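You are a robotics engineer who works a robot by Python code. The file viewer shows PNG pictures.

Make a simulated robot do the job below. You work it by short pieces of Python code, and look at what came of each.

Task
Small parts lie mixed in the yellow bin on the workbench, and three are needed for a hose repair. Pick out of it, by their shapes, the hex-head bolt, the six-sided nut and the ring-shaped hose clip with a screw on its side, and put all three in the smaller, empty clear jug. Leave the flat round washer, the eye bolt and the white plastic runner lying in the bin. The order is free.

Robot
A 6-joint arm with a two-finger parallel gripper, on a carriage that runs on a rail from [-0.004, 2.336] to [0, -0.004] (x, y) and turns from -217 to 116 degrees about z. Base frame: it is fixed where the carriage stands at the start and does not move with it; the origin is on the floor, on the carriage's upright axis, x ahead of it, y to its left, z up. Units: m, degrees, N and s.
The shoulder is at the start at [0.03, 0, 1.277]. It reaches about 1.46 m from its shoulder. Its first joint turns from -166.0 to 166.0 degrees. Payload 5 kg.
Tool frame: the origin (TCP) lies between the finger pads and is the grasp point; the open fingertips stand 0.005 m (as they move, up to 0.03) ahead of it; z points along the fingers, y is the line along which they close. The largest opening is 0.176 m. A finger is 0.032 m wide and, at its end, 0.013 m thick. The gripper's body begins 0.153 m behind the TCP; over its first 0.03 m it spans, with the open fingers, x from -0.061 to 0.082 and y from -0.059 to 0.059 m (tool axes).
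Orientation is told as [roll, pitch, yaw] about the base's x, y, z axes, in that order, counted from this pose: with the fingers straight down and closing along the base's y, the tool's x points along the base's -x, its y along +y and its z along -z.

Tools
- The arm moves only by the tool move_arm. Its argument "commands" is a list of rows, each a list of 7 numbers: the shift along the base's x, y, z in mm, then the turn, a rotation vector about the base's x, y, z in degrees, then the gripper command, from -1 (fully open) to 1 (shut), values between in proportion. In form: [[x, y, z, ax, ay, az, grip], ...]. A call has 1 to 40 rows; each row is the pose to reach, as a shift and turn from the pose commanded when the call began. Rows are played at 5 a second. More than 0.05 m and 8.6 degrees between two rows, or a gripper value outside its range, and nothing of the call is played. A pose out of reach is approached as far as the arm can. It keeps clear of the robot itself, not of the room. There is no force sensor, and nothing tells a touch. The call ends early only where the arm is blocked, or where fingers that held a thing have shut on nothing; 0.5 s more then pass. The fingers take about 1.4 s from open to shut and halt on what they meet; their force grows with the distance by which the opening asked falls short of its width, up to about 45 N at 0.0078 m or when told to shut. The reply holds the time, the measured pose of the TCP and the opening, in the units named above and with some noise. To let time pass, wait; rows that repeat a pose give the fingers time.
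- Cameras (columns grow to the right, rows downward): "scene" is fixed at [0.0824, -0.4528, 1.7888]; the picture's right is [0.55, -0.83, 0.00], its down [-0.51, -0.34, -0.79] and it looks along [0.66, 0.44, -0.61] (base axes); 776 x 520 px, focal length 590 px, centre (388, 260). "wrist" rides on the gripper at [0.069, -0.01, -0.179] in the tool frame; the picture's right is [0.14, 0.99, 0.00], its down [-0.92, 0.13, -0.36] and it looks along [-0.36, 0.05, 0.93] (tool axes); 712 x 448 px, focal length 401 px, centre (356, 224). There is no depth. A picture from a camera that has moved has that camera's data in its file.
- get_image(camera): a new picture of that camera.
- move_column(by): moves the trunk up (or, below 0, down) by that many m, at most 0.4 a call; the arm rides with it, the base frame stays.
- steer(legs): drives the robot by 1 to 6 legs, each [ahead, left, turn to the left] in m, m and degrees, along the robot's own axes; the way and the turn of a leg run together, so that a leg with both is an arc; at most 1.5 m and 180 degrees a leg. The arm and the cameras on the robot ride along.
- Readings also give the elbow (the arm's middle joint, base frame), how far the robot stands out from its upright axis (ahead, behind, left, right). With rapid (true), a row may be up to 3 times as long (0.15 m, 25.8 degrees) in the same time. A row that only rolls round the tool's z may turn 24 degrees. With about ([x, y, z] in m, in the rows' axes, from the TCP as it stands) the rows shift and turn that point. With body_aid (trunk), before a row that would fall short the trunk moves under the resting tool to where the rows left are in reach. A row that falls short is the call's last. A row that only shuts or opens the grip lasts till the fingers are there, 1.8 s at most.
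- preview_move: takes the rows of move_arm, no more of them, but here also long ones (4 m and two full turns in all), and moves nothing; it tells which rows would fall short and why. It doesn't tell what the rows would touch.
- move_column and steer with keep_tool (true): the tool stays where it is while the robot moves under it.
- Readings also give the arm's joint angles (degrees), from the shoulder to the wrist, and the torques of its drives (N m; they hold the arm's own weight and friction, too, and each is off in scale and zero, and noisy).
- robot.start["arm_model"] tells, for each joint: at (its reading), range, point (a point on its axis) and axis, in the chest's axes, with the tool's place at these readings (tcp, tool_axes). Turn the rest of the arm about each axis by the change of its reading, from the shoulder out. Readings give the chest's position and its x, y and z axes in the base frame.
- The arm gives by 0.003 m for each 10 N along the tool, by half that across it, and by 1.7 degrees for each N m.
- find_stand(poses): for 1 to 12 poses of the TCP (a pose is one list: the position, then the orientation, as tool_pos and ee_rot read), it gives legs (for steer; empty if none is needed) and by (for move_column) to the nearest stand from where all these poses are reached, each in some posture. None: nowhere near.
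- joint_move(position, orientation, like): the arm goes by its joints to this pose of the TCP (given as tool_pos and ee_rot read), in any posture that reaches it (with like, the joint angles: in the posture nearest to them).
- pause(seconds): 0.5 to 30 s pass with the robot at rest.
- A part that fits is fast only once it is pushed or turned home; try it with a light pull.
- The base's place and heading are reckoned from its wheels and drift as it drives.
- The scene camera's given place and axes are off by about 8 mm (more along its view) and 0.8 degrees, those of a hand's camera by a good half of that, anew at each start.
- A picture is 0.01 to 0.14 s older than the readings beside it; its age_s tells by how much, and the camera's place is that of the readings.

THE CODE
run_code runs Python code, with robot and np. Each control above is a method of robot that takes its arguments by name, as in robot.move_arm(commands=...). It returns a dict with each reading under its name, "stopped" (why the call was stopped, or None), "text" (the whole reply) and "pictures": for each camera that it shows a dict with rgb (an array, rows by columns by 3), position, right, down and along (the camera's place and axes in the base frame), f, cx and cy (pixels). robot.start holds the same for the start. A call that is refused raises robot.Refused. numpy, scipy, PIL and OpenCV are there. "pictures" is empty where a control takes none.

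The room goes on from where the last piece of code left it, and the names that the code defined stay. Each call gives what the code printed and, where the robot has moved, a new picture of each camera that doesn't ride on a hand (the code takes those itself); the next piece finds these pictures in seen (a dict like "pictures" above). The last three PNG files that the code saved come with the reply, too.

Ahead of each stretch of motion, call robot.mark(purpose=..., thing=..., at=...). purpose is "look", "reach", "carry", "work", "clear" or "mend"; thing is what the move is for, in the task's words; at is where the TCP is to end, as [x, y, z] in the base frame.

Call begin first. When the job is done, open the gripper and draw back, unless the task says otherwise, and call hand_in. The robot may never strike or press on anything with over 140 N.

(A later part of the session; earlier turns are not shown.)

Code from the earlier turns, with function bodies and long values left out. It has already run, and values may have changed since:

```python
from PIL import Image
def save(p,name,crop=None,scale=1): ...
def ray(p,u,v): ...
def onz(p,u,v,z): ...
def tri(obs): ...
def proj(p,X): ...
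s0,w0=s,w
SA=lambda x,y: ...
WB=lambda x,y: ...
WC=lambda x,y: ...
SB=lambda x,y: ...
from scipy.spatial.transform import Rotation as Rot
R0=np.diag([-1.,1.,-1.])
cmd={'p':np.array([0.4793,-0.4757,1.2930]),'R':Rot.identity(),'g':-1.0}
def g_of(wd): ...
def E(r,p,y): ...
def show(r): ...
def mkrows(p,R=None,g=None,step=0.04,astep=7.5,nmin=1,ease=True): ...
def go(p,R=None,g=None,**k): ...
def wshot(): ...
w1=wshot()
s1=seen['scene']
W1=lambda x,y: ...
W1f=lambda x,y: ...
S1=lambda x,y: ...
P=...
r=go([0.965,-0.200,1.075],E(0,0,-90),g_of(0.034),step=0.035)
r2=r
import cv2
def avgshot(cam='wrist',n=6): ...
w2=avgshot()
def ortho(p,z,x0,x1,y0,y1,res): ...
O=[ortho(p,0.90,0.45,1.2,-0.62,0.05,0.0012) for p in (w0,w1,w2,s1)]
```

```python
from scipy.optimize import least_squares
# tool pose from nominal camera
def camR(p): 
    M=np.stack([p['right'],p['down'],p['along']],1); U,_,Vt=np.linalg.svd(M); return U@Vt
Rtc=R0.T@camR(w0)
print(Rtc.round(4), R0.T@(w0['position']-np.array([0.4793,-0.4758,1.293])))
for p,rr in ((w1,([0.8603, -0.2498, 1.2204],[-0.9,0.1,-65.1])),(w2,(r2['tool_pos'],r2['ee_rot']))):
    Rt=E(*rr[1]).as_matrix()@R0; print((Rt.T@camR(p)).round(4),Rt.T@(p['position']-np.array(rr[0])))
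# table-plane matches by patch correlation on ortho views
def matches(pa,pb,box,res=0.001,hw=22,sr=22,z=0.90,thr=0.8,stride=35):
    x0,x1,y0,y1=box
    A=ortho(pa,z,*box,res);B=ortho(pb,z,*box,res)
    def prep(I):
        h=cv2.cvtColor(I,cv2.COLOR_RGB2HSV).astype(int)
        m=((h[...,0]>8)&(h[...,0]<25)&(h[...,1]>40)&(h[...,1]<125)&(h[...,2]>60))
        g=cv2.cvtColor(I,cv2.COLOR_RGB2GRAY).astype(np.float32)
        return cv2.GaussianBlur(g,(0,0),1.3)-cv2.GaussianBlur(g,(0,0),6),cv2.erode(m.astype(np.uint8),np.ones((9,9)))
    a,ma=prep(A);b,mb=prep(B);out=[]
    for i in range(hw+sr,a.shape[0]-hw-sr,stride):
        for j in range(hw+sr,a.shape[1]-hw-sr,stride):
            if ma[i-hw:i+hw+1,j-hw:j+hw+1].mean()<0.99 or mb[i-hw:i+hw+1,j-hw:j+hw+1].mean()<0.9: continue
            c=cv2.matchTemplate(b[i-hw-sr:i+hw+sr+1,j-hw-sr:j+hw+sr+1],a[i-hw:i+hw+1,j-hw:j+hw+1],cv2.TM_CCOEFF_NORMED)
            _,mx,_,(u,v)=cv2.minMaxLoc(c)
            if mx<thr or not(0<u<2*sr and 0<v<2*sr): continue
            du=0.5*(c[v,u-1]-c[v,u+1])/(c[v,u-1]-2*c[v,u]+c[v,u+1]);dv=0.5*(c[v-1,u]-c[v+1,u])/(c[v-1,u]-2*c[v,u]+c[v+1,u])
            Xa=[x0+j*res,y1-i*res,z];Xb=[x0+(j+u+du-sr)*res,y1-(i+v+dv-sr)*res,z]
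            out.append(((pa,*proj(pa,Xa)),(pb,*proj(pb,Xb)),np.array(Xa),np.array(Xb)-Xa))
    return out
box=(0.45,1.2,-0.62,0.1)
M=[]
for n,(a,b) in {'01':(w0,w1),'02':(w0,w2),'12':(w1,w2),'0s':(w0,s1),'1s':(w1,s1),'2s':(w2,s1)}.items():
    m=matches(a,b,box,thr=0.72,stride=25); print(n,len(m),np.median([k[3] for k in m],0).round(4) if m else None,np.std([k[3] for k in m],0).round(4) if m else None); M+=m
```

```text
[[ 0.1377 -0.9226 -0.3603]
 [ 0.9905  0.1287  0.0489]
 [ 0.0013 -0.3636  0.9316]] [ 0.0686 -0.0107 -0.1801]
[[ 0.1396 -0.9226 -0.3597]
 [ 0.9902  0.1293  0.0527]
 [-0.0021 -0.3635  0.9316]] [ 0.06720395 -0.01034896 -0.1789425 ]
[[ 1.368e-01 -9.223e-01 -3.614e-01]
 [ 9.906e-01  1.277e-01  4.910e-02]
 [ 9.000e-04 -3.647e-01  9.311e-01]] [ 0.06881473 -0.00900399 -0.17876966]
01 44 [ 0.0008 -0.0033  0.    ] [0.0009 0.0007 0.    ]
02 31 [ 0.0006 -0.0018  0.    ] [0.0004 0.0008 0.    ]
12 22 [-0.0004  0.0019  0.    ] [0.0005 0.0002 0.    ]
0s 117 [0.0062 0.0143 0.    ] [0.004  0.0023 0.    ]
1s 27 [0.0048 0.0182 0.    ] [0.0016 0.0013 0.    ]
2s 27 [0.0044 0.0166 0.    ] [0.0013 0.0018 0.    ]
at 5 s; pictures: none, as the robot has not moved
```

```python
tc=np.array([0.069,-0.010,-0.179])
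W2=lambda x,y:(w2,240+x/5,120+y/5)
W2f=lambda x,y:(w2,x/2,y/2)
def corr(p,e):
    Rc=camR(p); q=dict(p); Rn=Rc@Rot.from_rotvec(e[3:6]).as_matrix()
    q['position']=p['position']+Rc@e[:3]; q['right'],q['down'],q['along']=Rn.T
    return q
toolcam={'position':tc,'right':Rtc[:,0],'down':Rtc[:,1],'along':Rtc[:,2],'f':401.2,'cx':356.,'cy':224.}
free={'boltheadtop':[W1(606,297),W2(593,135)],'boltend':[WC(334,401),W1(441,504),W2(564,417)],'runnertip':[W1(873,574),W2(1029,302)],
'runA':[W1(890,470),W2(1023,163)],'runB':[W1(775,613),W2(979,367)],'clipC':[W1(303,238),W2(264,216)],'screwend':[W1(159,237),W2(115,283)],
'FLtop':[WC(768,432),W1f(607,88),W2f(327,201)],'BLtop':[W1f(892,293),W2f(1119,313)],'FRtop':[WC(287,380),W1f(479,287),W2f(336,634)],
'nut':[WC(282,468),W1(553,645),S1(455,530)],'eye':[WC(367,353),W1(384,412),S1(329,614)]}
fing=[(0,0.1759,[(-1,1,279/1.5,258/1.5),(-1,-1,279/1.5,349/1.5),(1,1,814/1.5,334/1.5),(1,-1,785/1.5,414/1.5)]),
(1,0.0602,[(-1,1,270+249/6,160+106/6),(-1,-1,270+222/6,160+415/6),(1,1,270+903/6,160+199/6),(1,-1,270+841/6,160+497/6)]),
(2,0.0337,[(-1,1,240+481/5,120+308/5),(1,1,240+783/5,120+348/5),(1,-1,240+737/5,120+596/5)])]
views=[w0,w1,w2]
def cams(x):
    C={id(p):corr(p,x[:6]+x[12+6*i:18+6*i]) for i,p in enumerate(views)}; C[id(s1)]=corr(s1,x[6:12]); return C
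def res(x,verbose=False):
    C=cams(x); zt=0.9+x[30]; out=[x[:3]/0.003,x[3:6]/0.006,x[6:9]/0.008,x[9:12]/0.012]
    for i in range(3): out+=[x[12+6*i:15+6*i]/0.0005,x[15+6*i:18+6*i]/0.0015]
    for a,b,_,_ in M:
        X=onz(C[id(a[0])],a[1],a[2],zt); out.append((proj(C[id(b[0])],X)-b[1:])/1.5)
    for j,(k,obs) in enumerate(free.items()):
        X=X0[j]+x[36+3*j:39+3*j]
        rr=[proj(C[id(o[0])],X)-o[1:] for o in obs]; out+=[q/0.7 for q in rr]
        if verbose: print(k,X.round(4),np.round(rr,1).tolist())
    T=corr(toolcam,x[:6])
    for i,wd,fs in fing:
        for sy,sx,u,v in fs:
            q=proj(T,[sx*(0.016+x[34]),sy*(wd/2+x[35]),[0.005,0.029,0.030][i]+x[31+i]])-(u,v); out.append(q/0.7)
            if verbose: print('f',i,q.round(1))
    out.append(x[31:36]/np.array([0.001,0.002,0.0015,0.001,0.0005]))
    return np.concatenate(out)
X0=[tri(v)[0] for v in free.values()]
sol=least_squares(res,np.zeros(36+3*len(free)),loss='soft_l1',x_scale=0.001)
xs_=sol.x; res(xs_,True); sd=np.sqrt(np.diag(np.linalg.inv(sol.jac.T@sol.jac)))
np.set_printoptions(suppress=True,linewidth=150)
print(xs_[:36].reshape(6,6).round(4)); print(sd[:36].reshape(6,6).round(4))
```

```text
boltheadtop [ 0.9607 -0.1884  0.9185] [[-0.0, -0.2], [0.1, 0.1]]
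boltend [ 0.9629 -0.2416  0.9077] [[-0.3, 0.0], [0.3, 0.5], [-0.4, -0.4]]
runnertip [ 1.0358 -0.2025  0.9325] [[0.0, 0.0], [-0.0, -0.0]]
runA [ 1.0359 -0.1842  0.9069] [[0.0, 0.1], [-0.0, -0.0]]
runB [ 1.0361 -0.2214  0.9071] [[0.1, 0.3], [-0.1, -0.2]]
clipC [ 0.9058 -0.2128  0.9079] [[0.0, -0.0], [0.0, 0.0]]
screwend [ 0.8811 -0.2282  0.91  ] [[0.0, -0.2], [0.1, 0.1]]
FLtop [ 0.8455 -0.1604  1.0209] [[-0.1, 0.3], [-0.1, -0.8], [0.2, 0.2]]
BLtop [ 1.0794 -0.1591  1.0136] [[0.0, 0.1], [-0.0, -0.0]]
FRtop [ 0.8455 -0.3053  1.0215] [[0.7, 0.0], [-0.7, -0.6], [0.6, 0.4]]
nut [ 1.0011 -0.2527  0.9062] [[-0.4, 0.7], [-0.0, -0.2], [-0.4, 0.4]]
eye [ 0.9413 -0.2324  0.9052] [[0.3, 0.1], [0.0, 0.0], [0.2, 0.4]]
f 0 [-0.2  1.1]
f 0 [ 0.2 -1.3]
f 0 [-0.9  0.2]
f 0 [0.7 0.2]
f 1 [ 0.4 -0.1]
f 1 [-0.7 -0.1]
f 1 [ 0.1 -0.2]
f 1 [-0.1  0.3]
f 2 [ 0.1 -0.8]
f 2 [ 0.1 -0.2]
f 2 [-0.2  0.6]
[[-0.0032 -0.0025 -0.0039  0.0052  0.0014 -0.0062]
 [-0.0003  0.001   0.0065 -0.0144  0.0088  0.0009]
 [ 0.     -0.0001  0.0001  0.0005  0.0004 -0.0004]
 [ 0.0001 -0.0002 -0.0003  0.0003  0.0003  0.0006]
 [ 0.0001  0.0004  0.0002 -0.0007 -0.0001 -0.0011]
 [-0.0032  0.0002  0.0002 -0.0004 -0.0009 -0.0002]]
[[0.0004 0.0006 0.0012 0.0021 0.0016 0.002 ]
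 [0.0038 0.0044 0.0027 0.004  0.0034 0.0026]
 [0.0005 0.0005 0.0005 0.0013 0.0014 0.0012]
 [0.0005 0.0005 0.0005 0.0012 0.0012 0.0012]
 [0.0005 0.0006 0.0005 0.0014 0.0013 0.0014]
 [0.0016 0.0009 0.001  0.0011 0.0002 0.0002]]
at 5 s; pictures: none, as the robot has not moved
```

```python
ew=xs_[:6].copy(); es=xs_[6:12].copy()
r=go([0.9615,-0.197,0.968],E(0,0,-90),g_of(0.030),step=0.025)
w3=avgshot(n=3); r3=r
c3=corr(w3,ew)
save(w3,'a.png',(240,110,480,270),5)
def grid(p,z,box,res,name,tick=0.01,polys=()):
    I=ortho(p,z,*box,res).copy(); x0,x1,y0,y1=box
    for x in np.arange(np.ceil(x0/tick)*tick,x1,tick):
        u=int(round((x-x0)/res)); cv2.line(I,(u,0),(u,8),(255,255,255),1); cv2.putText(I,'%.2f'%x,(u-16,22),0,0.4,(255,255,255),1)
        for y in np.arange(np.ceil(y0/tick)*tick,y1,tick): cv2.circle(I,(u,int(round((y1-y)/res))),1,(0,255,255),-1)
    for y in np.arange(np.ceil(y0/tick)*tick,y1,tick):
        v=int(round((y1-y)/res)); cv2.putText(I,'%.2f'%y,(2,v+4),0,0.4,(255,255,255),1)
    for P_ in polys:
        cv2.polylines(I,[np.array([[(q[0]-x0)/res,(y1-q[1])/res] for q in P_]).round().astype(np.int32)],True,(255,0,0),1)
    Image.fromarray(I).save(name)
def fpolys(p,yaw,wd):
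    Rt=E(0,0,yaw).as_matrix()@R0
    return [[np.array(p)+Rt@np.array([a,s*(wd/2+b),0]) for a,b in((-.016,0),(.016,0),(.016,.013),(-.016,.013))] for s in(-1,1)]
grid(c3,0.910,(0.87,1.05,-0.28,-0.16),0.00017,'b.png',polys=fpolys(r['tool_pos'],r['ee_rot'][2],r['grip_width']))
```

```text
{'stopped': None, 'clock': 6.9, 'tool_pos': [0.9601, -0.1969, 0.9676], 'ee_rot': [-0.1, 0.2, -89.8], 'grip_width': 0.0299, 'joint angles': [12.0, 57.9, 0.0, 74.4, 0.3, 47.8, 77.7], 'joint torques': [-1.11, -75.93, 5.27, -15.02, 0.19, -0.18, 0.14], 'robot x, y, heading': [0.0003, 0.0004, 0.1], 'chest position': [-0.0008, 0.0, 1.2763]}
at 7 s; pictures: scene, a.png, b.png
```

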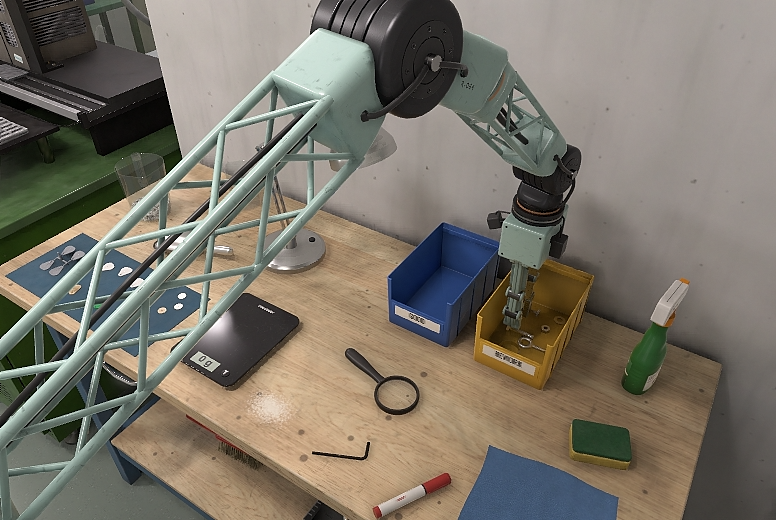

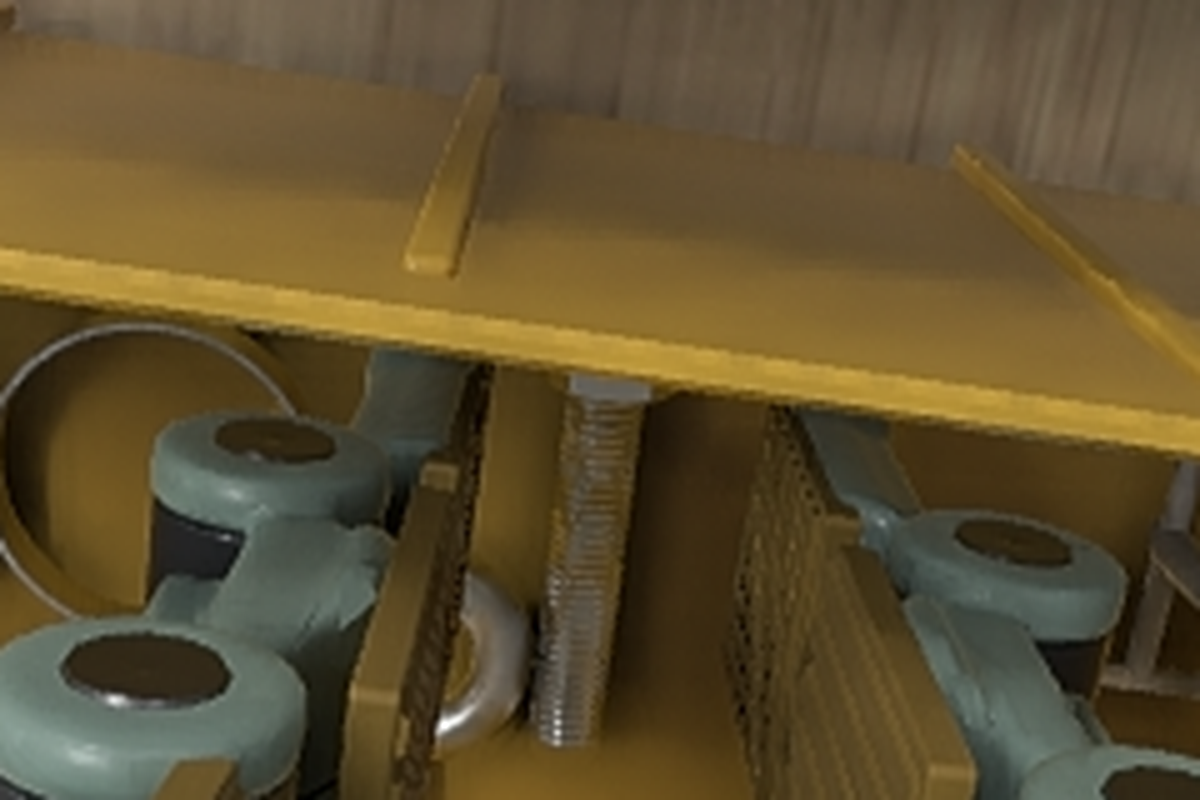

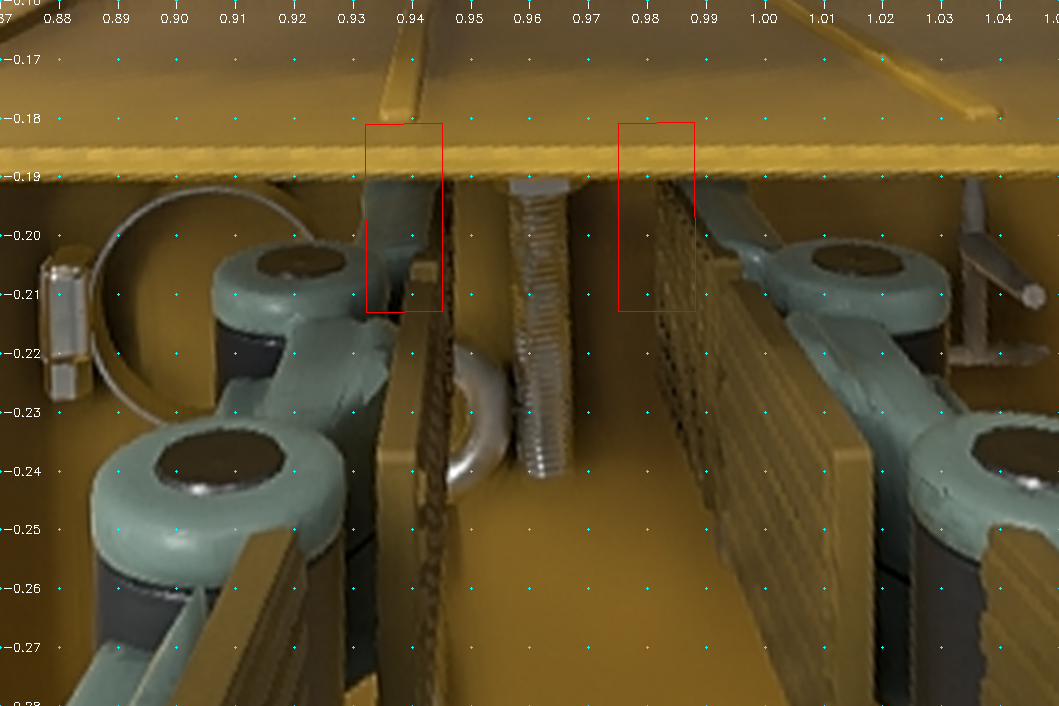

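```python
robot.mark(purpose='reach',thing='hex-head bolt',at=[0.962,-0.197,0.934])
def grasp(p,R=None,g=1.0,step=0.015):
    rows,p,R,_=mkrows(p,R,None,step=step)
    rows.append(rows[-1][:6]+[g])
    r=robot.move_arm(commands=[[float(x) for x in row] for row in rows])
    cmd.update(p=p,R=R,g=g); show(r)
    if r['stopped']: print(r['text'])
    return r
r=grasp([0.9628,-0.197,0.9342])
w4=avgshot(n=2); save(w4,'a.png',None,2)
```

```text
{'stopped': None, 'clock': 8.7, 'tool_pos': [0.9623, -0.1966, 0.9341], 'ee_rot': [-0.1, 0.2, -89.8], 'grip_width': 0.0194, 'joint angles': [12.0, 60.0, 0.0, 74.2, 0.3, 46.0, 77.7], 'joint torques': [-1.1, -76.68, 4.82, -14.46, 0.09, -0.24, 0.18], 'robot x, y, heading': [0.0003, 0.0004, 0.1], 'chest position': [-0.0005, 0.0, 1.2763]}
at 9 s; pictures: scene, a.png
```

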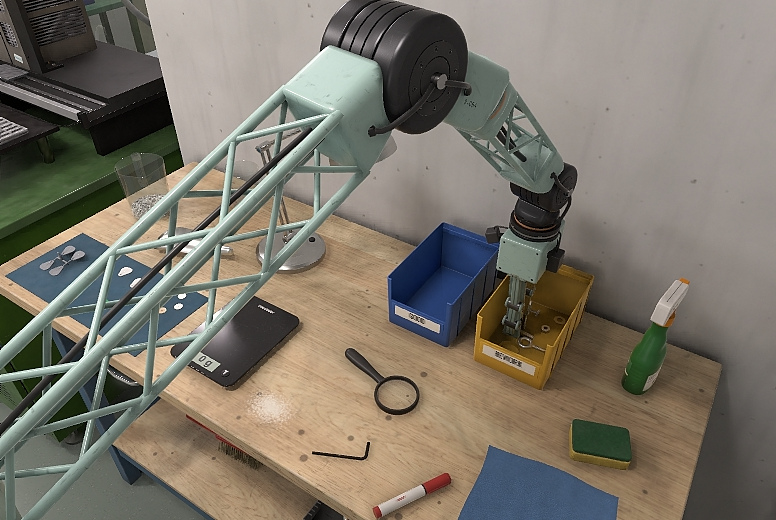

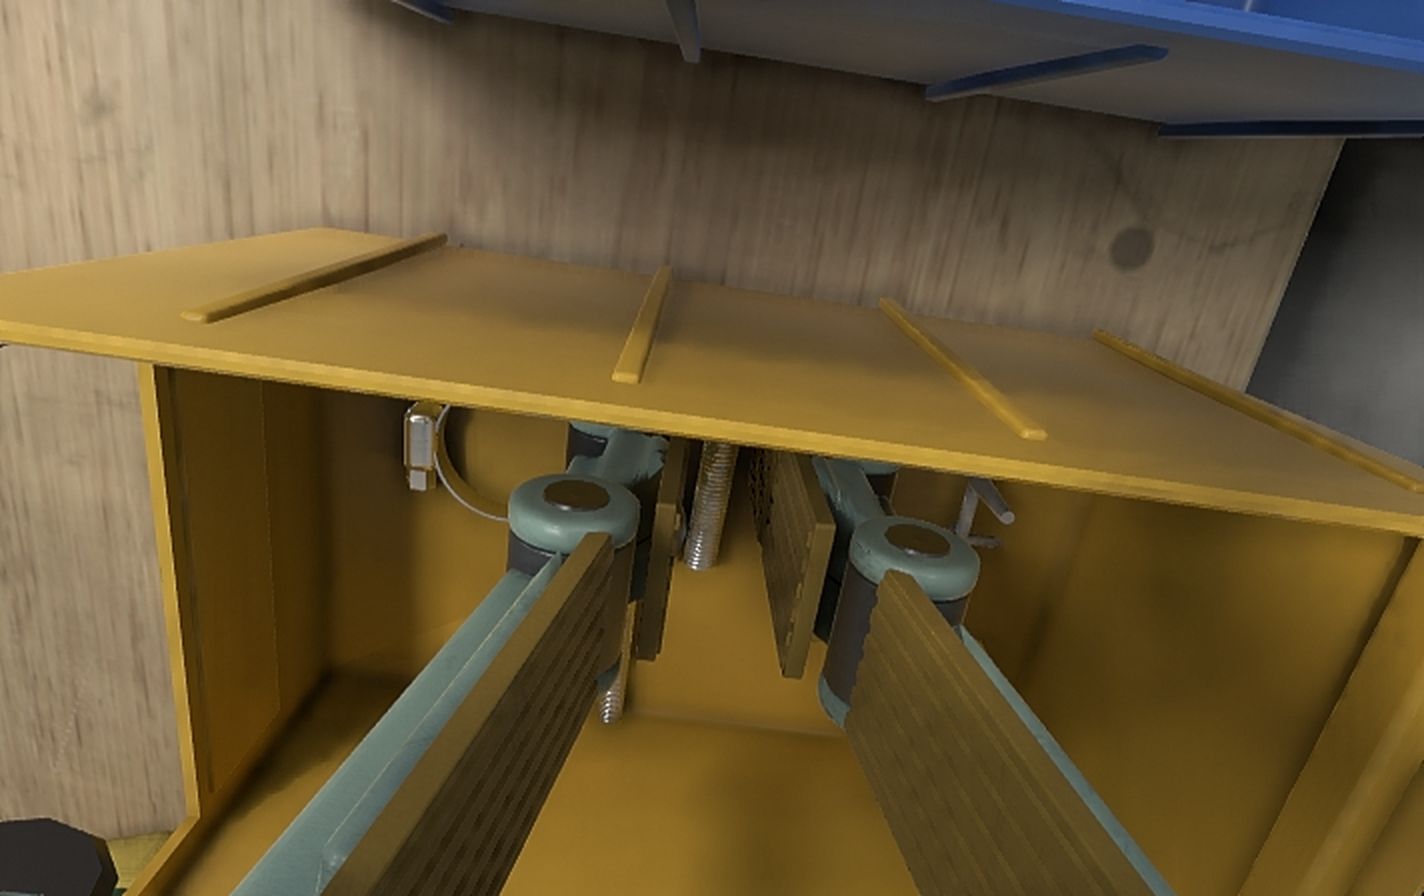

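```python
cs=corr(s0,es); ZT=0.897
for k,(u,v) in {'tblBackL':(195,162),'tblBack2':(410,243),'tblFrontL':(0,266),'jug':(246,203),'bigjug':(151,212),'lampbase':(291,254),'tblBR':(722,363)}.items():
    print('  ',k,onz(cs,u,v,ZT).round(3))
for k,(u,v) in {'jugtop':(242,169),'lampelbow':(262,147),'lampneck':(335,114),'lamptop':(345,95),'shadeR':(397,147),'shadeL':(329,166)}.items():
    o,d=ray(cs,u,v); print(k,[(o+d*(x-o[0])/d[0]).round(3).tolist() for x in (0.8,0.87,0.93,1.03)])
save(s0,'a.png',(205,140,295,220),10)
for zz,rp in ((1.05,(0,0)),(1.15,(0,0)),(1.25,(0,0))):
    print(robot.find_stand(poses=[[1.03,0.62,zz,*rp,-90]])['text'])
```

```text
tblBackL [1.102 0.904 0.897]
   tblBack2 [1.111 0.145 0.897]
   tblFrontL [0.499 0.909 0.897]
   jug [1.02  0.615 0.897]
   bigjug [0.848 0.796 0.897]
   lampbase [0.913 0.364 0.897]
   tblBR [ 1.112 -0.58   0.897]
jugtop [[0.8, 0.359, 1.189], [0.87, 0.438, 1.13], [0.93, 0.506, 1.08], [1.03, 0.619, 0.997]]
lampelbow [[0.8, 0.294, 1.256], [0.87, 0.367, 1.205], [0.93, 0.429, 1.16], [1.03, 0.533, 1.087]]
lampneck [[0.8, 0.115, 1.368], [0.87, 0.17, 1.328], [0.93, 0.217, 1.293], [1.03, 0.297, 1.234]]
lamptop [[0.8, 0.092, 1.406], [0.87, 0.146, 1.369], [0.93, 0.191, 1.337], [1.03, 0.267, 1.284]]
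shadeR [[0.8, -0.006, 1.343], [0.87, 0.038, 1.3], [0.93, 0.075, 1.263], [1.03, 0.137, 1.201]]
shadeL [[0.8, 0.134, 1.265], [0.87, 0.192, 1.215], [0.93, 0.241, 1.171], [1.03, 0.323, 1.098]]
legs: [[-0.0008, 0.45, 0.0]]
by: 0.0
legs: [[-0.0008, 0.45, 0.0]]
by: 0.1
legs: [[-0.0008, 0.45, 0.0]]
by: 0.1
at 9 s; pictures: scene, a.png
```

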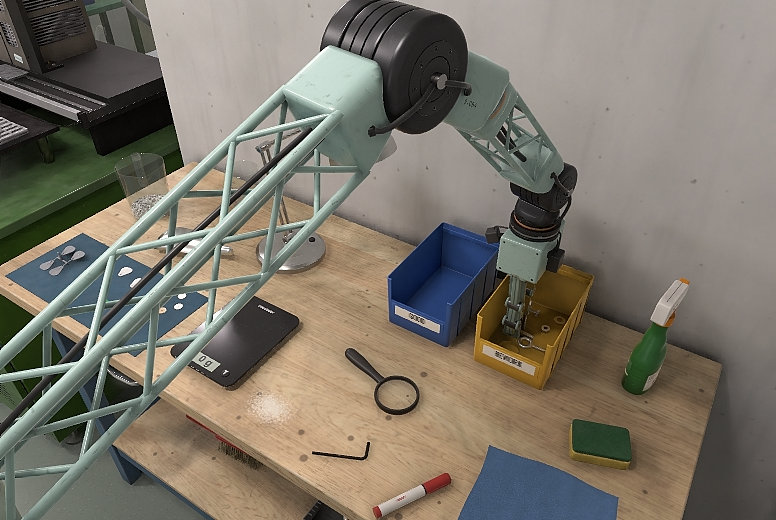

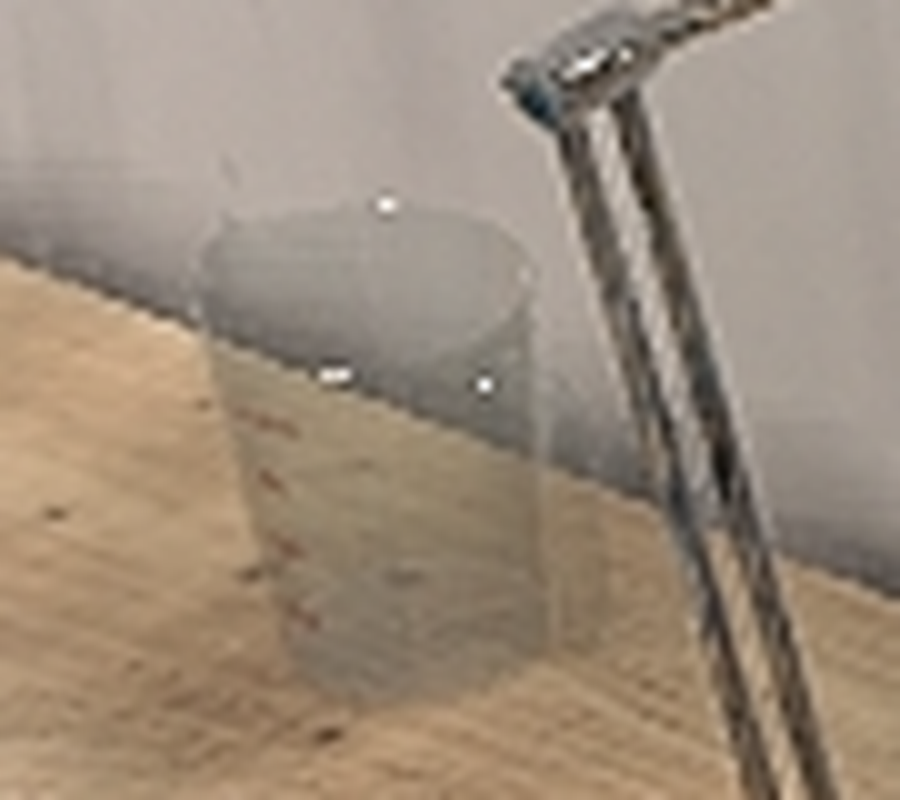

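```python
def prev(ps):
    rows=[[*map(float,(np.array(p)-cmd['p'])*1000),*map(float,(R*cmd['R'].inv()).as_rotvec(degrees=True)),cmd['g']] for p,R in ps]
    return robot.preview_move(commands=rows)['text']
for z in (0.935,1.08):
  for rad in (1.04,1.06,1.08,1.10,1.115):
    print(z,rad,prev([([0.03+rad,0,z],E(0,0,-90))])[:200])
```

```text
0.935 1.04 every row is in reach
0.935 1.06 every row is in reach
0.935 1.08 every row is in reach
0.935 1.1 every row is in reach
0.935 1.115 every row is in reach
1.08 1.04 every row is in reach
1.08 1.06 every row is in reach
1.08 1.08 every row is in reach
1.08 1.1 every row is in reach
1.08 1.115 every row is in reach
at 9 s; pictures: scene
```

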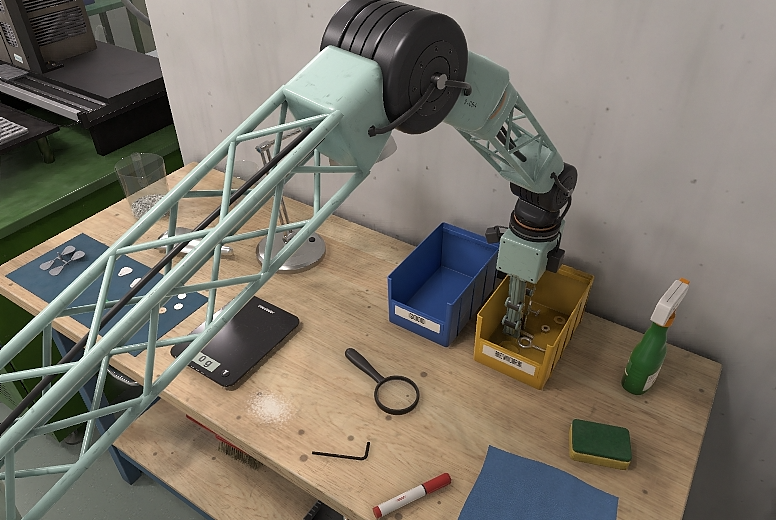

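```python
robot.mark(purpose='carry',thing='hex-head bolt',at=[1.025,0.63,1.02])
r=go([0.955,-0.203,1.06],step=0.03)
w5=avgshot(n=3); save(w5,'a.png',(200,100,520,320),4)
```

```text
{'stopped': None, 'clock': 10.3, 'tool_pos': [0.9539, -0.2026, 1.0614], 'ee_rot': [0.0, 0.2, -89.8], 'grip_width': 0.0194, 'joint angles': [12.5, 52.4, 0.0, 74.0, 0.3, 53.6, 77.3], 'joint torques': [-1.12, -72.97, 4.9, -16.7, 0.15, -0.22, 0.14], 'robot x, y, heading': [0.0003, 0.0004, 0.1], 'chest position': [-0.0006, 0.0, 1.2763]}
at 10 s; pictures: scene, a.png
```

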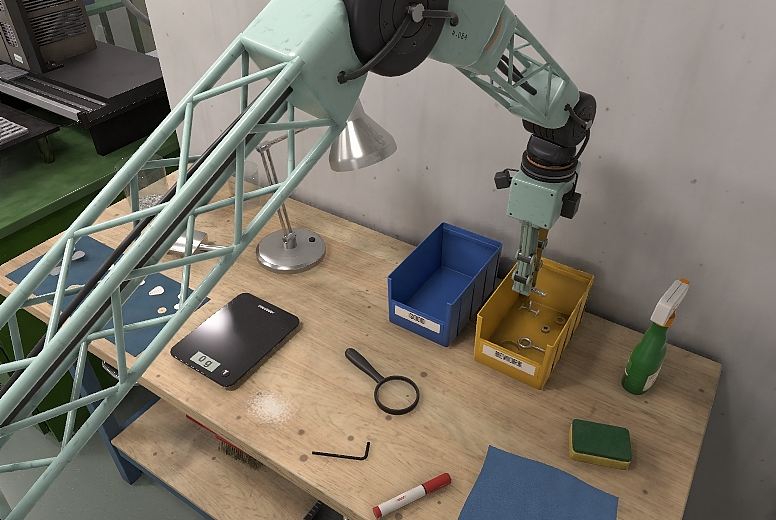

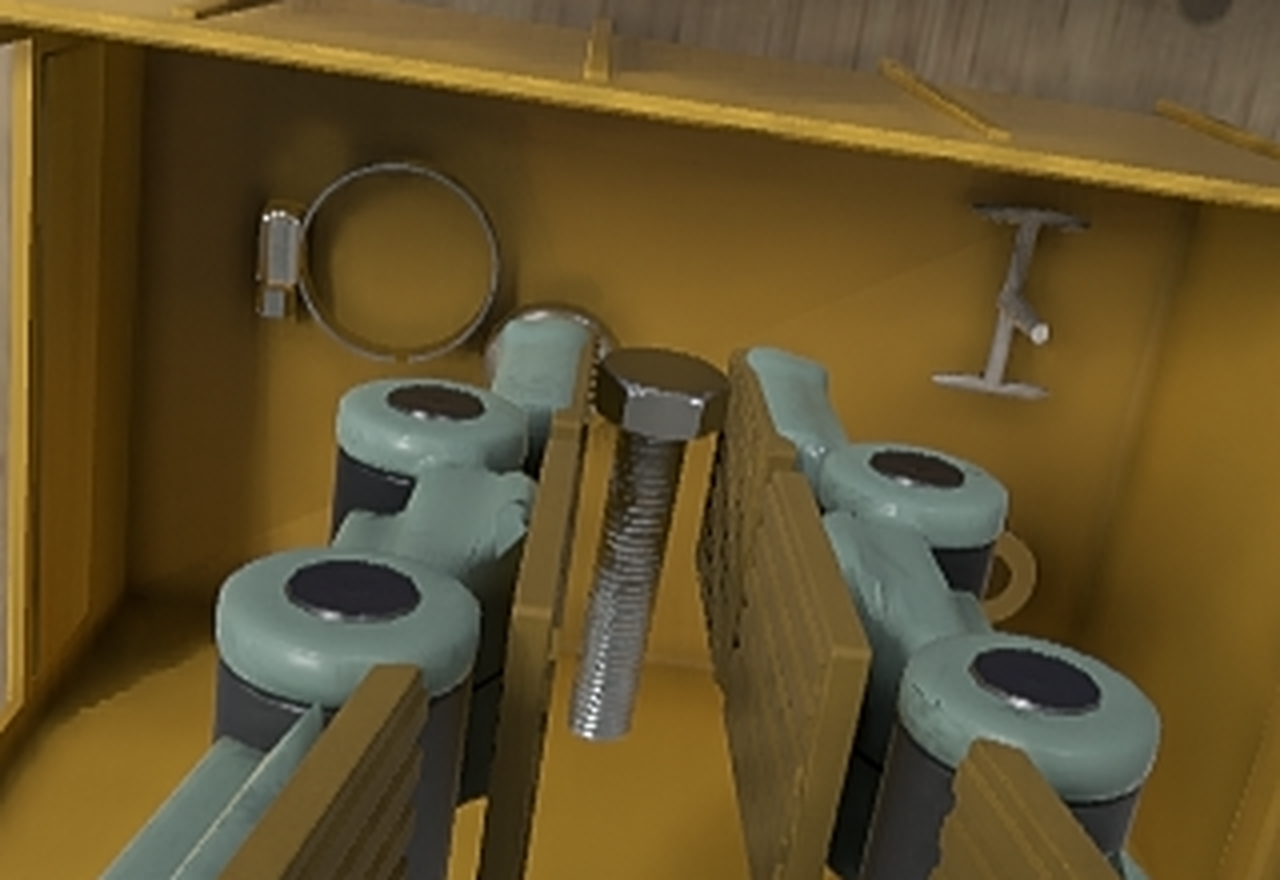

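```python
c1,c2=corr(w1,ew),corr(w2,ew)
print('wall',tri([(c1,992/1.5,356/1.5),(c2,1387/2,378/2)]))
from scipy.interpolate import BSpline
def pathrows(pts,R=None,g=None,step=0.045,rspan=(0,1),gspan=(0,1),ramp=(0.35,0.7)):
    P=np.vstack([cmd['p'],np.array(pts,float)]); k=min(2,len(P)-1); n=len(P)
    t=np.r_[np.zeros(k),np.linspace(0,1,n-k+1),np.ones(k)]
    C=BSpline(t,P,k)(np.linspace(0,1,800)); L=np.r_[0,np.cumsum(np.linalg.norm(np.diff(C,axis=0),axis=1))]
    m=max(1,int(np.ceil(L[-1]/step-2*sum(ramp))))
    wts=np.r_[ramp,np.ones(m),ramp[::-1]]; ss=np.cumsum(wts)/wts.sum()
    R=cmd['R'] if R is None else R; g=cmd['g'] if g is None else g
    rv=(R*cmd['R'].inv()).as_rotvec(degrees=True); rows=[]
    f=lambda s,sp: float(np.clip((s-sp[0])/(sp[1]-sp[0]),0,1))
    for s_ in ss:
        q=np.array([np.interp(s_*L[-1],L,C[:,i]) for i in range(3)])
        rows.append([float(x) for x in (*((q-cmd['p'])*1000),*(rv*f(s_,rspan)),cmd['g']+(g-cmd['g'])*f(s_,gspan))])
    return rows,P[-1],R,g
def path(pts,R=None,g=None,**k):
    rows,p,R,g=pathrows(pts,R,g,**k)
    r=robot.move_arm(commands=rows); cmd.update(p=p,R=R,g=g); show(r)
    if r['stopped']: print(r['text'])
    return r
r=path([[0.94,-0.205,1.11],[0.72,-0.19,1.12],[0.64,-0.05,1.12]])
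if not r['stopped'] and r['grip_width']>0.015:
    before=np.array(r['tool_pos'])
    r=robot.steer(legs=[[0,0.2,0]]); print(r['text'])
    w6=avgshot(n=2); save(w6,'a.png',None,1.5)
```

```text
wall (array([ 1.1264, -0.1587,  1.0609]), [0.0002, 0.0002])
{'stopped': None, 'clock': 13.0, 'tool_pos': [0.6401, -0.0491, 1.1211], 'ee_rot': [-0.1, 0.0, -89.8], 'grip_width': 0.0194, 'joint angles': [4.6, 26.9, 0.0, 122.5, -0.3, 30.6, 85.5], 'joint torques': [-1.55, -47.2, 4.71, -10.59, -0.35, -0.35, 0.58], 'robot x, y, heading': [0.0003, 0.0004, 0.1], 'chest position': [-0.0003, -0.0001, 1.2763]}
clock: 14.8
tool_pos: [0.6402, 0.1506, 1.1198]
ee_rot: [-0.1, 0.3, -89.8]
grip_width: 0.0194
joint angles: [4.8, 26.9, 0.0, 122.4, 0.3, 30.7, 84.9]
joint torques: [-1.26, -47.07, 4.71, -10.99, 0.03, -0.18, 0.25]
elbow: [0.3657, 0.1727, 1.8371]
trunk travel left (down, up): [-0.244, 0.106]
robot x, y, heading: [-0.0011, 0.1955, 0.0]
stands out: [0.701, 0.247, 2.367, 0.434]
chest position: [-0.0008, 0.1994, 1.2772]
chest axes: [[1.0, 0.0011, 0.0], [-0.0011, 1.0, 0.0], [0.0, 0.0, 1.0]]
at 15 s; pictures: scene, a.png
```

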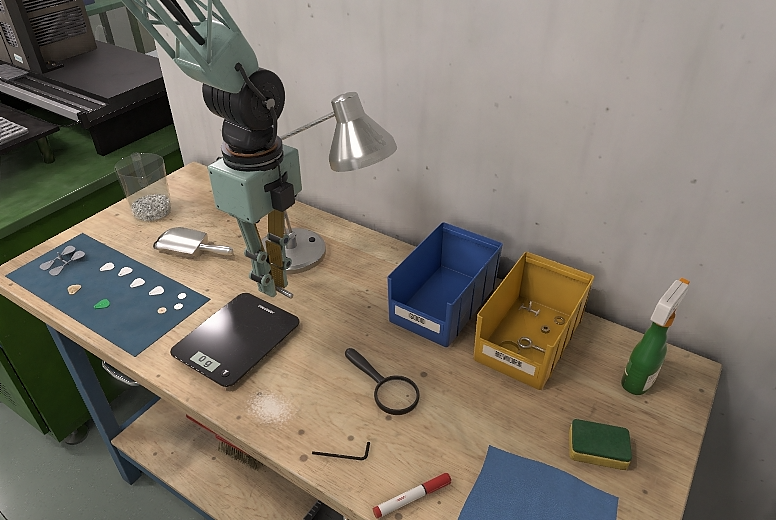

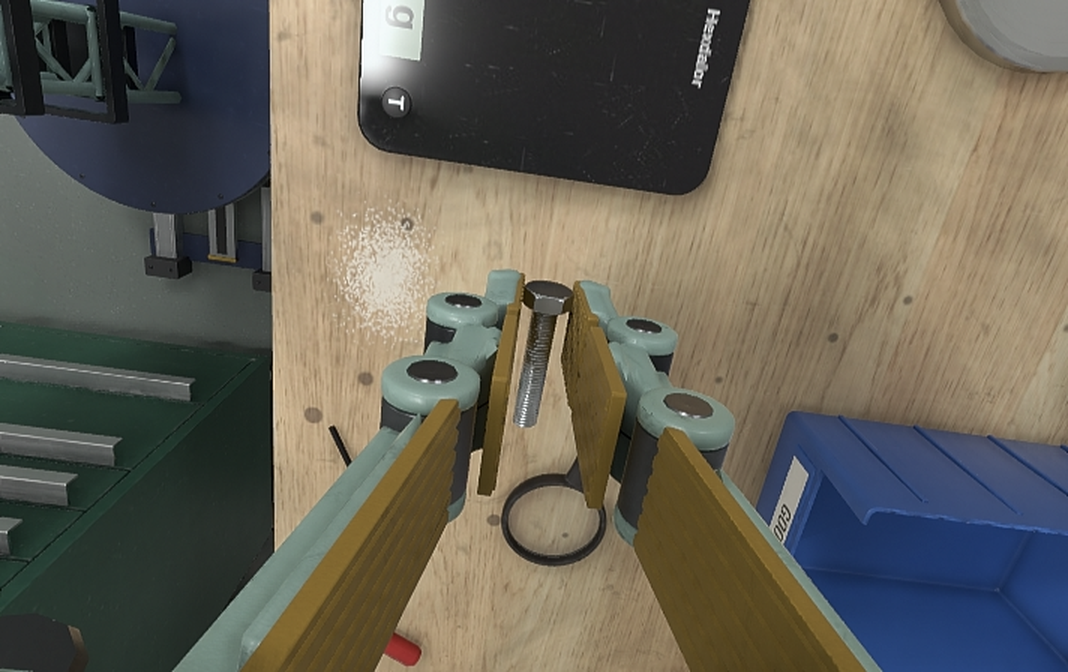

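```python
cmd['p']=cmd['p']+np.array([0,0.1997,0])
r=path([[0.64,0.40,1.12],[0.69,0.55,1.12],[0.80,0.60,1.115]])
w7=avgshot(n=4); save(w7,'a.png',None,2)
```

```text
{'stopped': None, 'clock': 18.5, 'tool_pos': [0.8013, 0.5992, 1.114], 'ee_rot': [-0.2, 0.4, -89.9], 'grip_width': 0.0094, 'joint angles': [-27.2, 43.5, 0.0, 86.8, 0.4, 49.8, 117.0], 'joint torques': [-0.99, -67.42, 4.36, -15.34, 0.14, -0.19, 0.07], 'robot x, y, heading': [-0.0009, 0.1986, 0.0], 'chest position': [0.0003, 0.2011, 1.2762]}
at 19 s; pictures: scene, a.png
```

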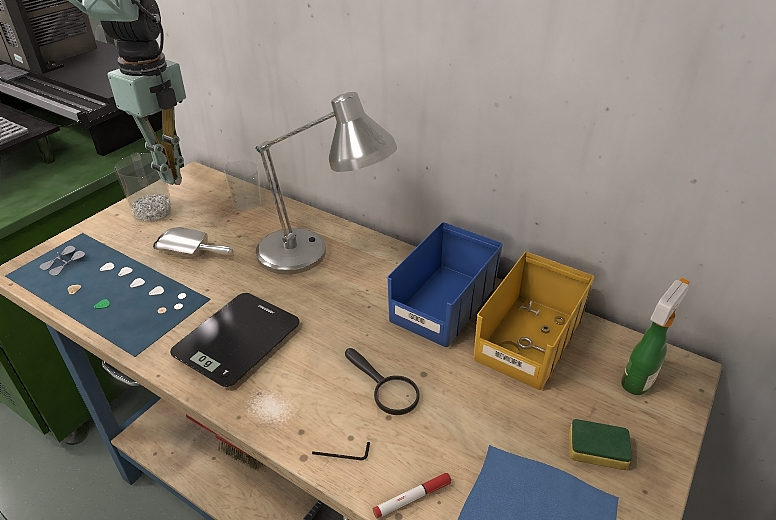

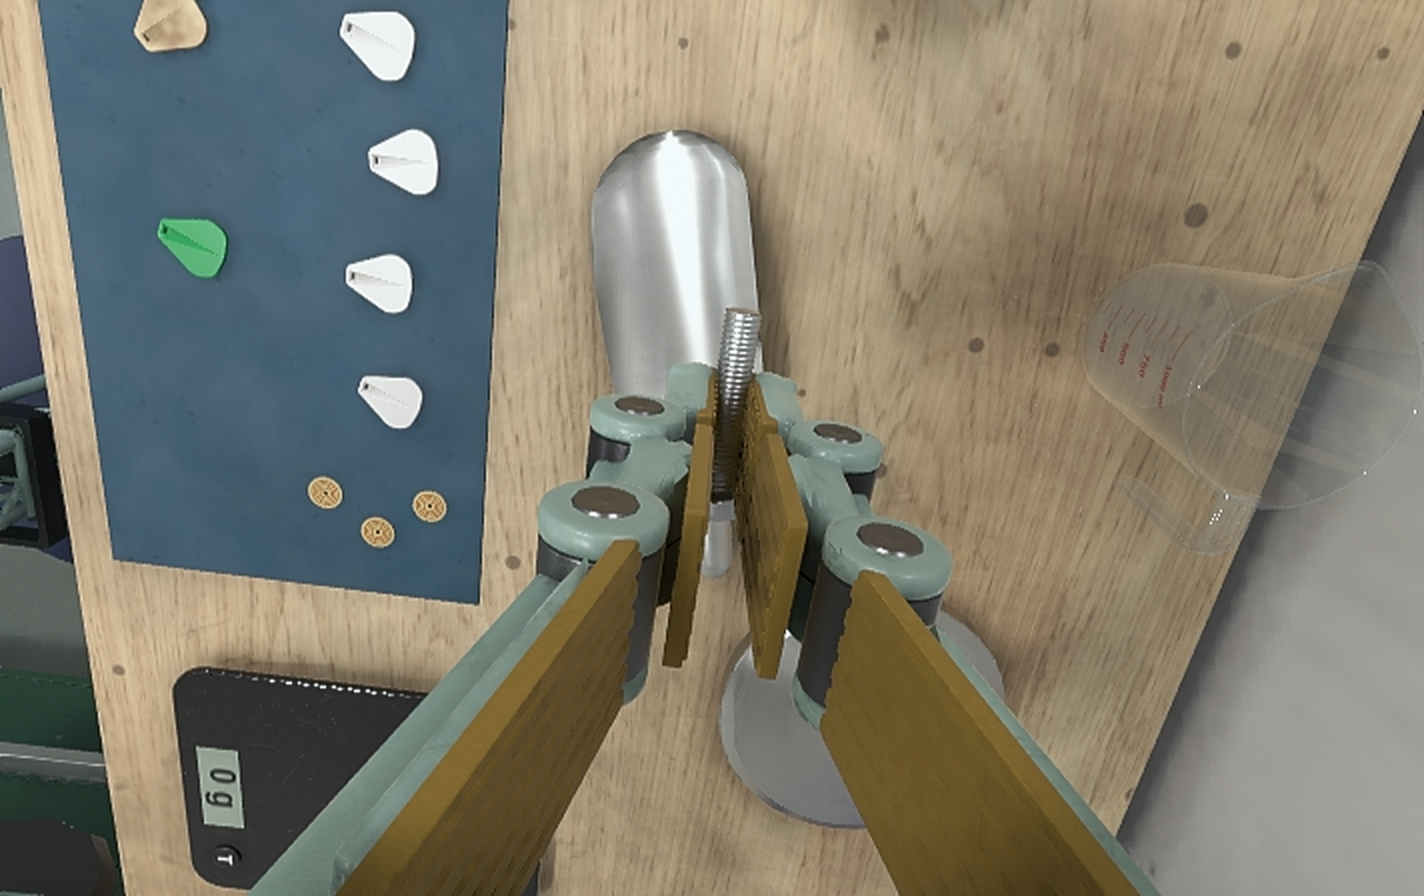

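```python
save(w7,'a.png',(310,140,420,290),7)
s7=avgshot('scene',4)
save(s7,'b.png',(135,130,295,220),7)
im=np.asarray(w7['rgb']).astype(float)[115:295,530:712]
g=im-cv2.GaussianBlur(im,(0,0),6); Image.fromarray(np.clip(im+2.5*g,0,255).astype(np.uint8)).resize((182*6,180*6),Image.LANCZOS).save('c.png')
```

```text
at 19 s; pictures: a.png, b.png, c.png
```

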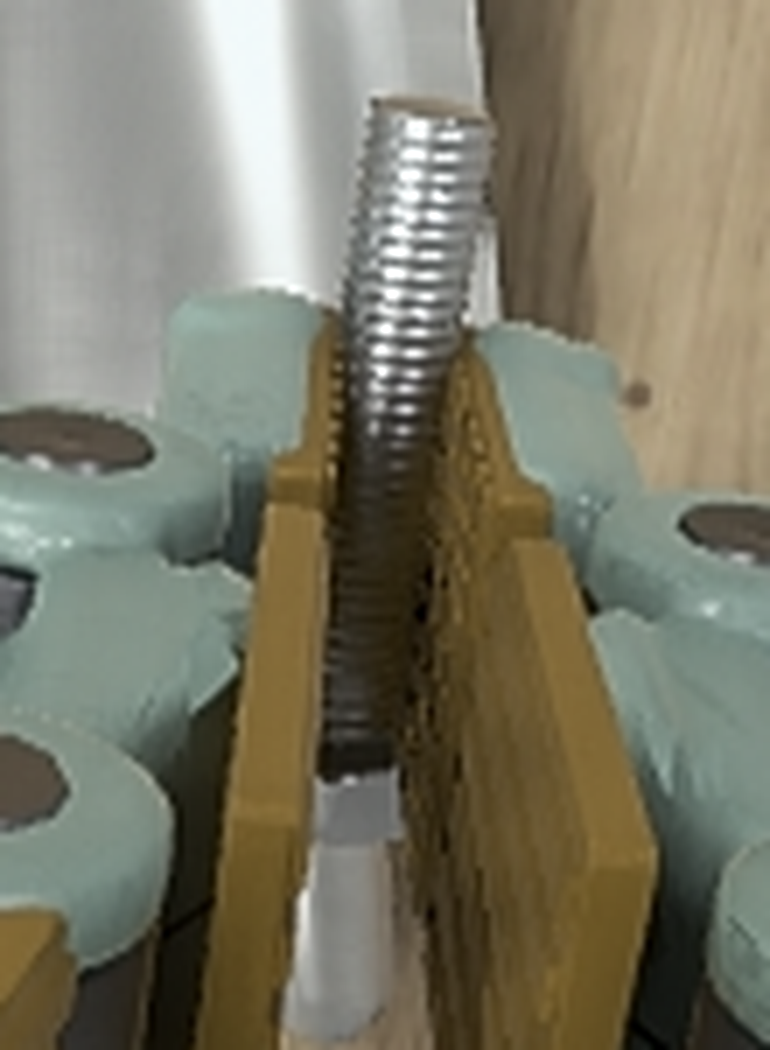

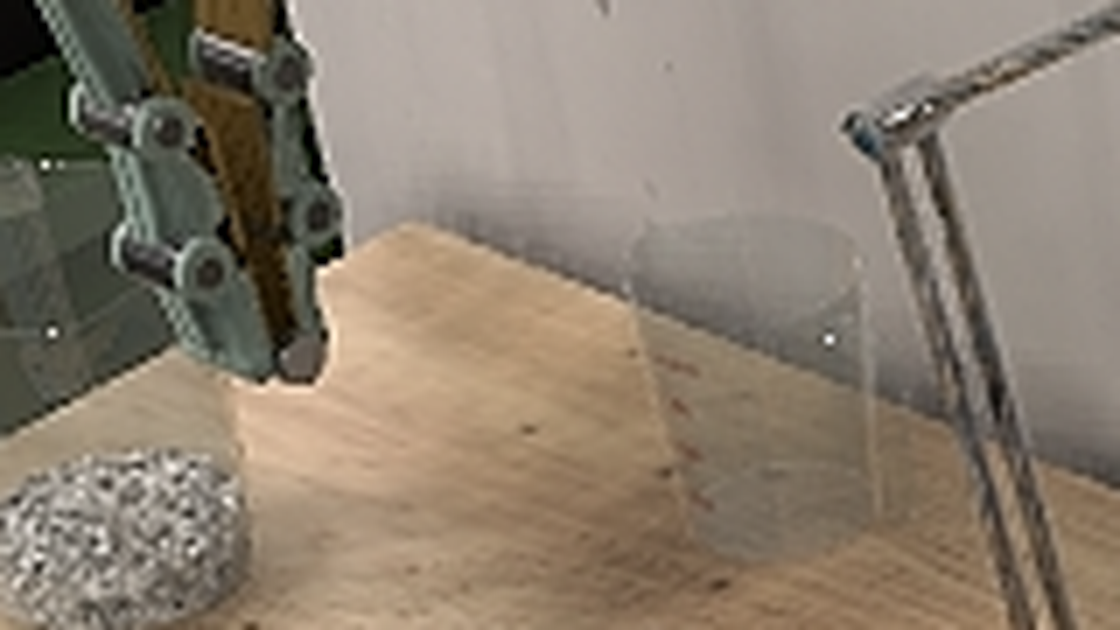

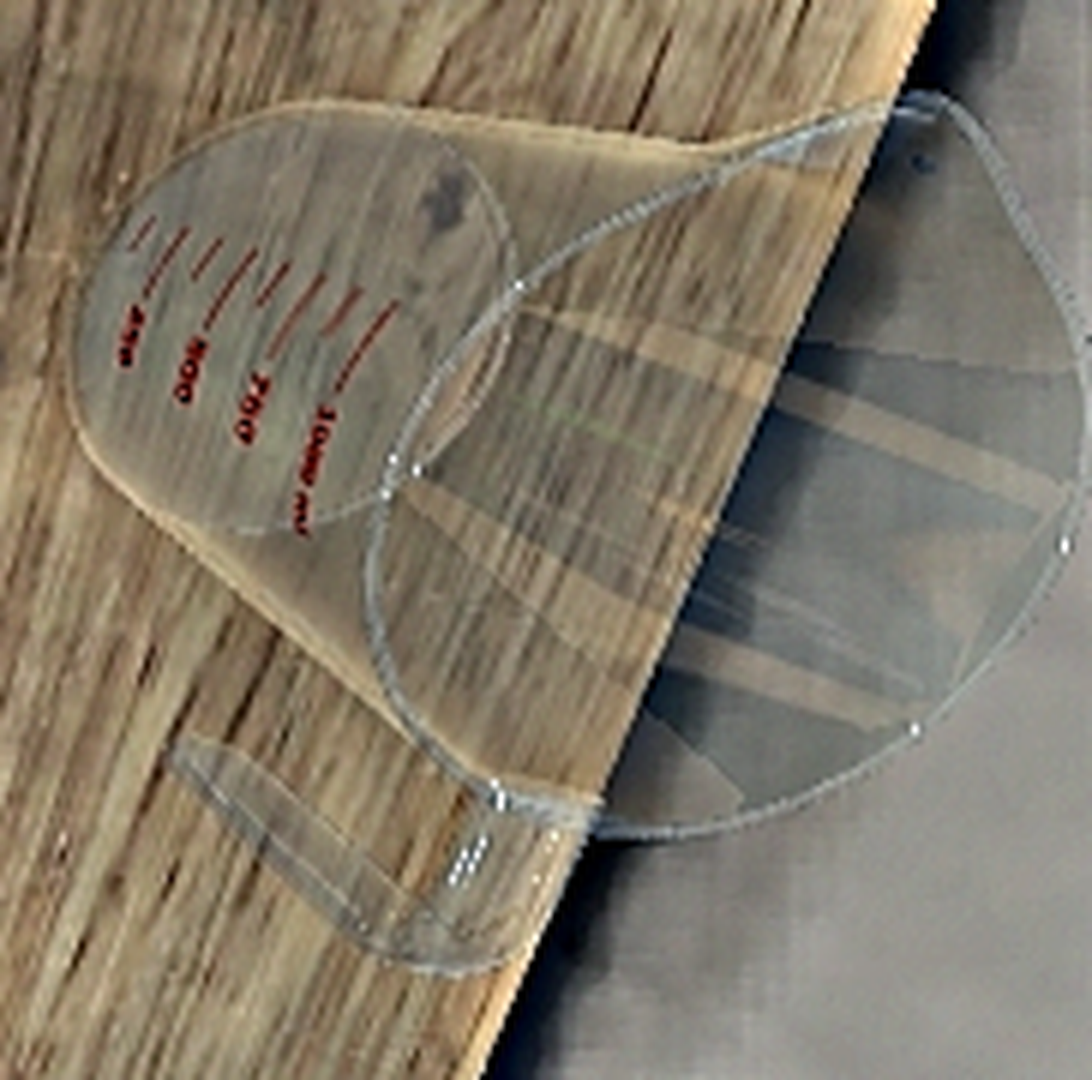

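```python
c7=corr(w7,ew)
J=lambda x,y:(c7,530+x/6,115+y/6)
def circ(P):
    P=np.array(P)[:,:2];A=np.c_[2*P,np.ones(len(P))];s_=np.linalg.lstsq(A,(P**2).sum(1),rcond=None)[0];r_=np.sqrt(s_[2]+s_[0]**2+s_[1]**2)
    return s_[:2].round(4),round(r_,4),round(np.std(np.linalg.norm(P-s_[:2],axis=1)),4)
bot=[(300,108),(200,150),(120,225),(78,330),(85,420),(140,495),(250,533),(340,510),(470,415),(515,300),(490,200),(445,145)]
rim=[(519,287),(440,380),(387,490),(370,580),(400,700),(500,795),(650,835),(800,800),(915,730),(1010,635),(1065,545)]
print(circ([onz(*J(*q),0.90) for q in bot]))
for z in (0.99,1.0,1.005,1.01,1.02): print(z,circ([onz(*J(*q),z) for q in rim]))
T=corr(toolcam,ew)
def ony(u,v,y=0):
    o,d=ray(T,u,v); return (o+d*(y-o[1])/d[1]).round(4)
for zt in (0.015,0.02,0.025): print(zt,onz(T,310+432/7,140+108/7,zt).round(4),onz(T,310+360/7,140+845/7,zt-0.008).round(4))
print('depth from width',401.2*0.010/(np.hypot(492-371,120-100)/7), (np.array([0.03,0,0.02])-T['position'])@T['along'])
```

```text
(array([1.0212, 0.6134]), np.float64(0.0359), np.float64(0.0004))
0.99 (array([1.0339, 0.6101]), np.float64(0.0461), np.float64(0.0003))
1.0 (array([1.0259, 0.6121]), np.float64(0.0446), np.float64(0.0003))
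1.005 (array([1.0219, 0.6131]), np.float64(0.0438), np.float64(0.0003))
1.01 (array([1.0179, 0.6141]), np.float64(0.0431), np.float64(0.0003))
1.02 (array([1.0099, 0.6161]), np.float64(0.0416), np.float64(0.0003))
0.015 [ 0.0344 -0.0008  0.015 ] [-0.0194  0.0021  0.007 ]
0.02 [ 0.0334 -0.0004  0.02  ] [-0.0219  0.0025  0.012 ]
0.025 [ 0.0324 -0.0001  0.025 ] [-0.0243  0.0029  0.017 ]
depth from width 0.22899215740075854 0.20401160943711974
at 19 s; pictures: none, as the robot has not moved
```

```python
JUG=np.array([1.0215,0.6133]); ZR=1.005
robot.mark(purpose='carry',thing='hex-head bolt',at=[1.0215,0.611,1.011])
r=path([[0.99,0.611,1.11],[1.0215,0.611,1.06]],step=0.035)
w8=avgshot(n=3); c8=corr(w8,ew)
def jugview(c,name):
    I=cv2.resize(np.asarray(c['rgb'])[90:330,200:520],None,fx=4,fy=4,interpolation=cv2.INTER_CUBIC)
    for rr,z in((0.0438,ZR),(0.0359,0.90)):
        for a in np.arange(0,360,15):
            u,v=proj(c,[JUG[0]+rr*np.cos(np.radians(a)),JUG[1]+rr*np.sin(np.radians(a)),z]); cv2.circle(I,(int((u-200)*4),int((v-90)*4)),2,(255,0,0),-1)
    Image.fromarray(I).save(name)
jugview(c8,'a.png')
```

```text
{'stopped': None, 'clock': 21.2, 'tool_pos': [1.0211, 0.6103, 1.0589], 'ee_rot': [-0.2, 0.4, -89.9], 'grip_width': 0.0094, 'joint angles': [-22.3, 66.2, 0.0, 42.1, 0.3, 71.8, 112.3], 'joint torques': [-0.55, -84.55, 4.77, -18.55, 0.26, -0.25, 0.22], 'robot x, y, heading': [-0.0009, 0.1986, 0.0], 'chest position': [0.0001, 0.2011, 1.2762]}
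at 21 s; pictures: scene, a.png
```

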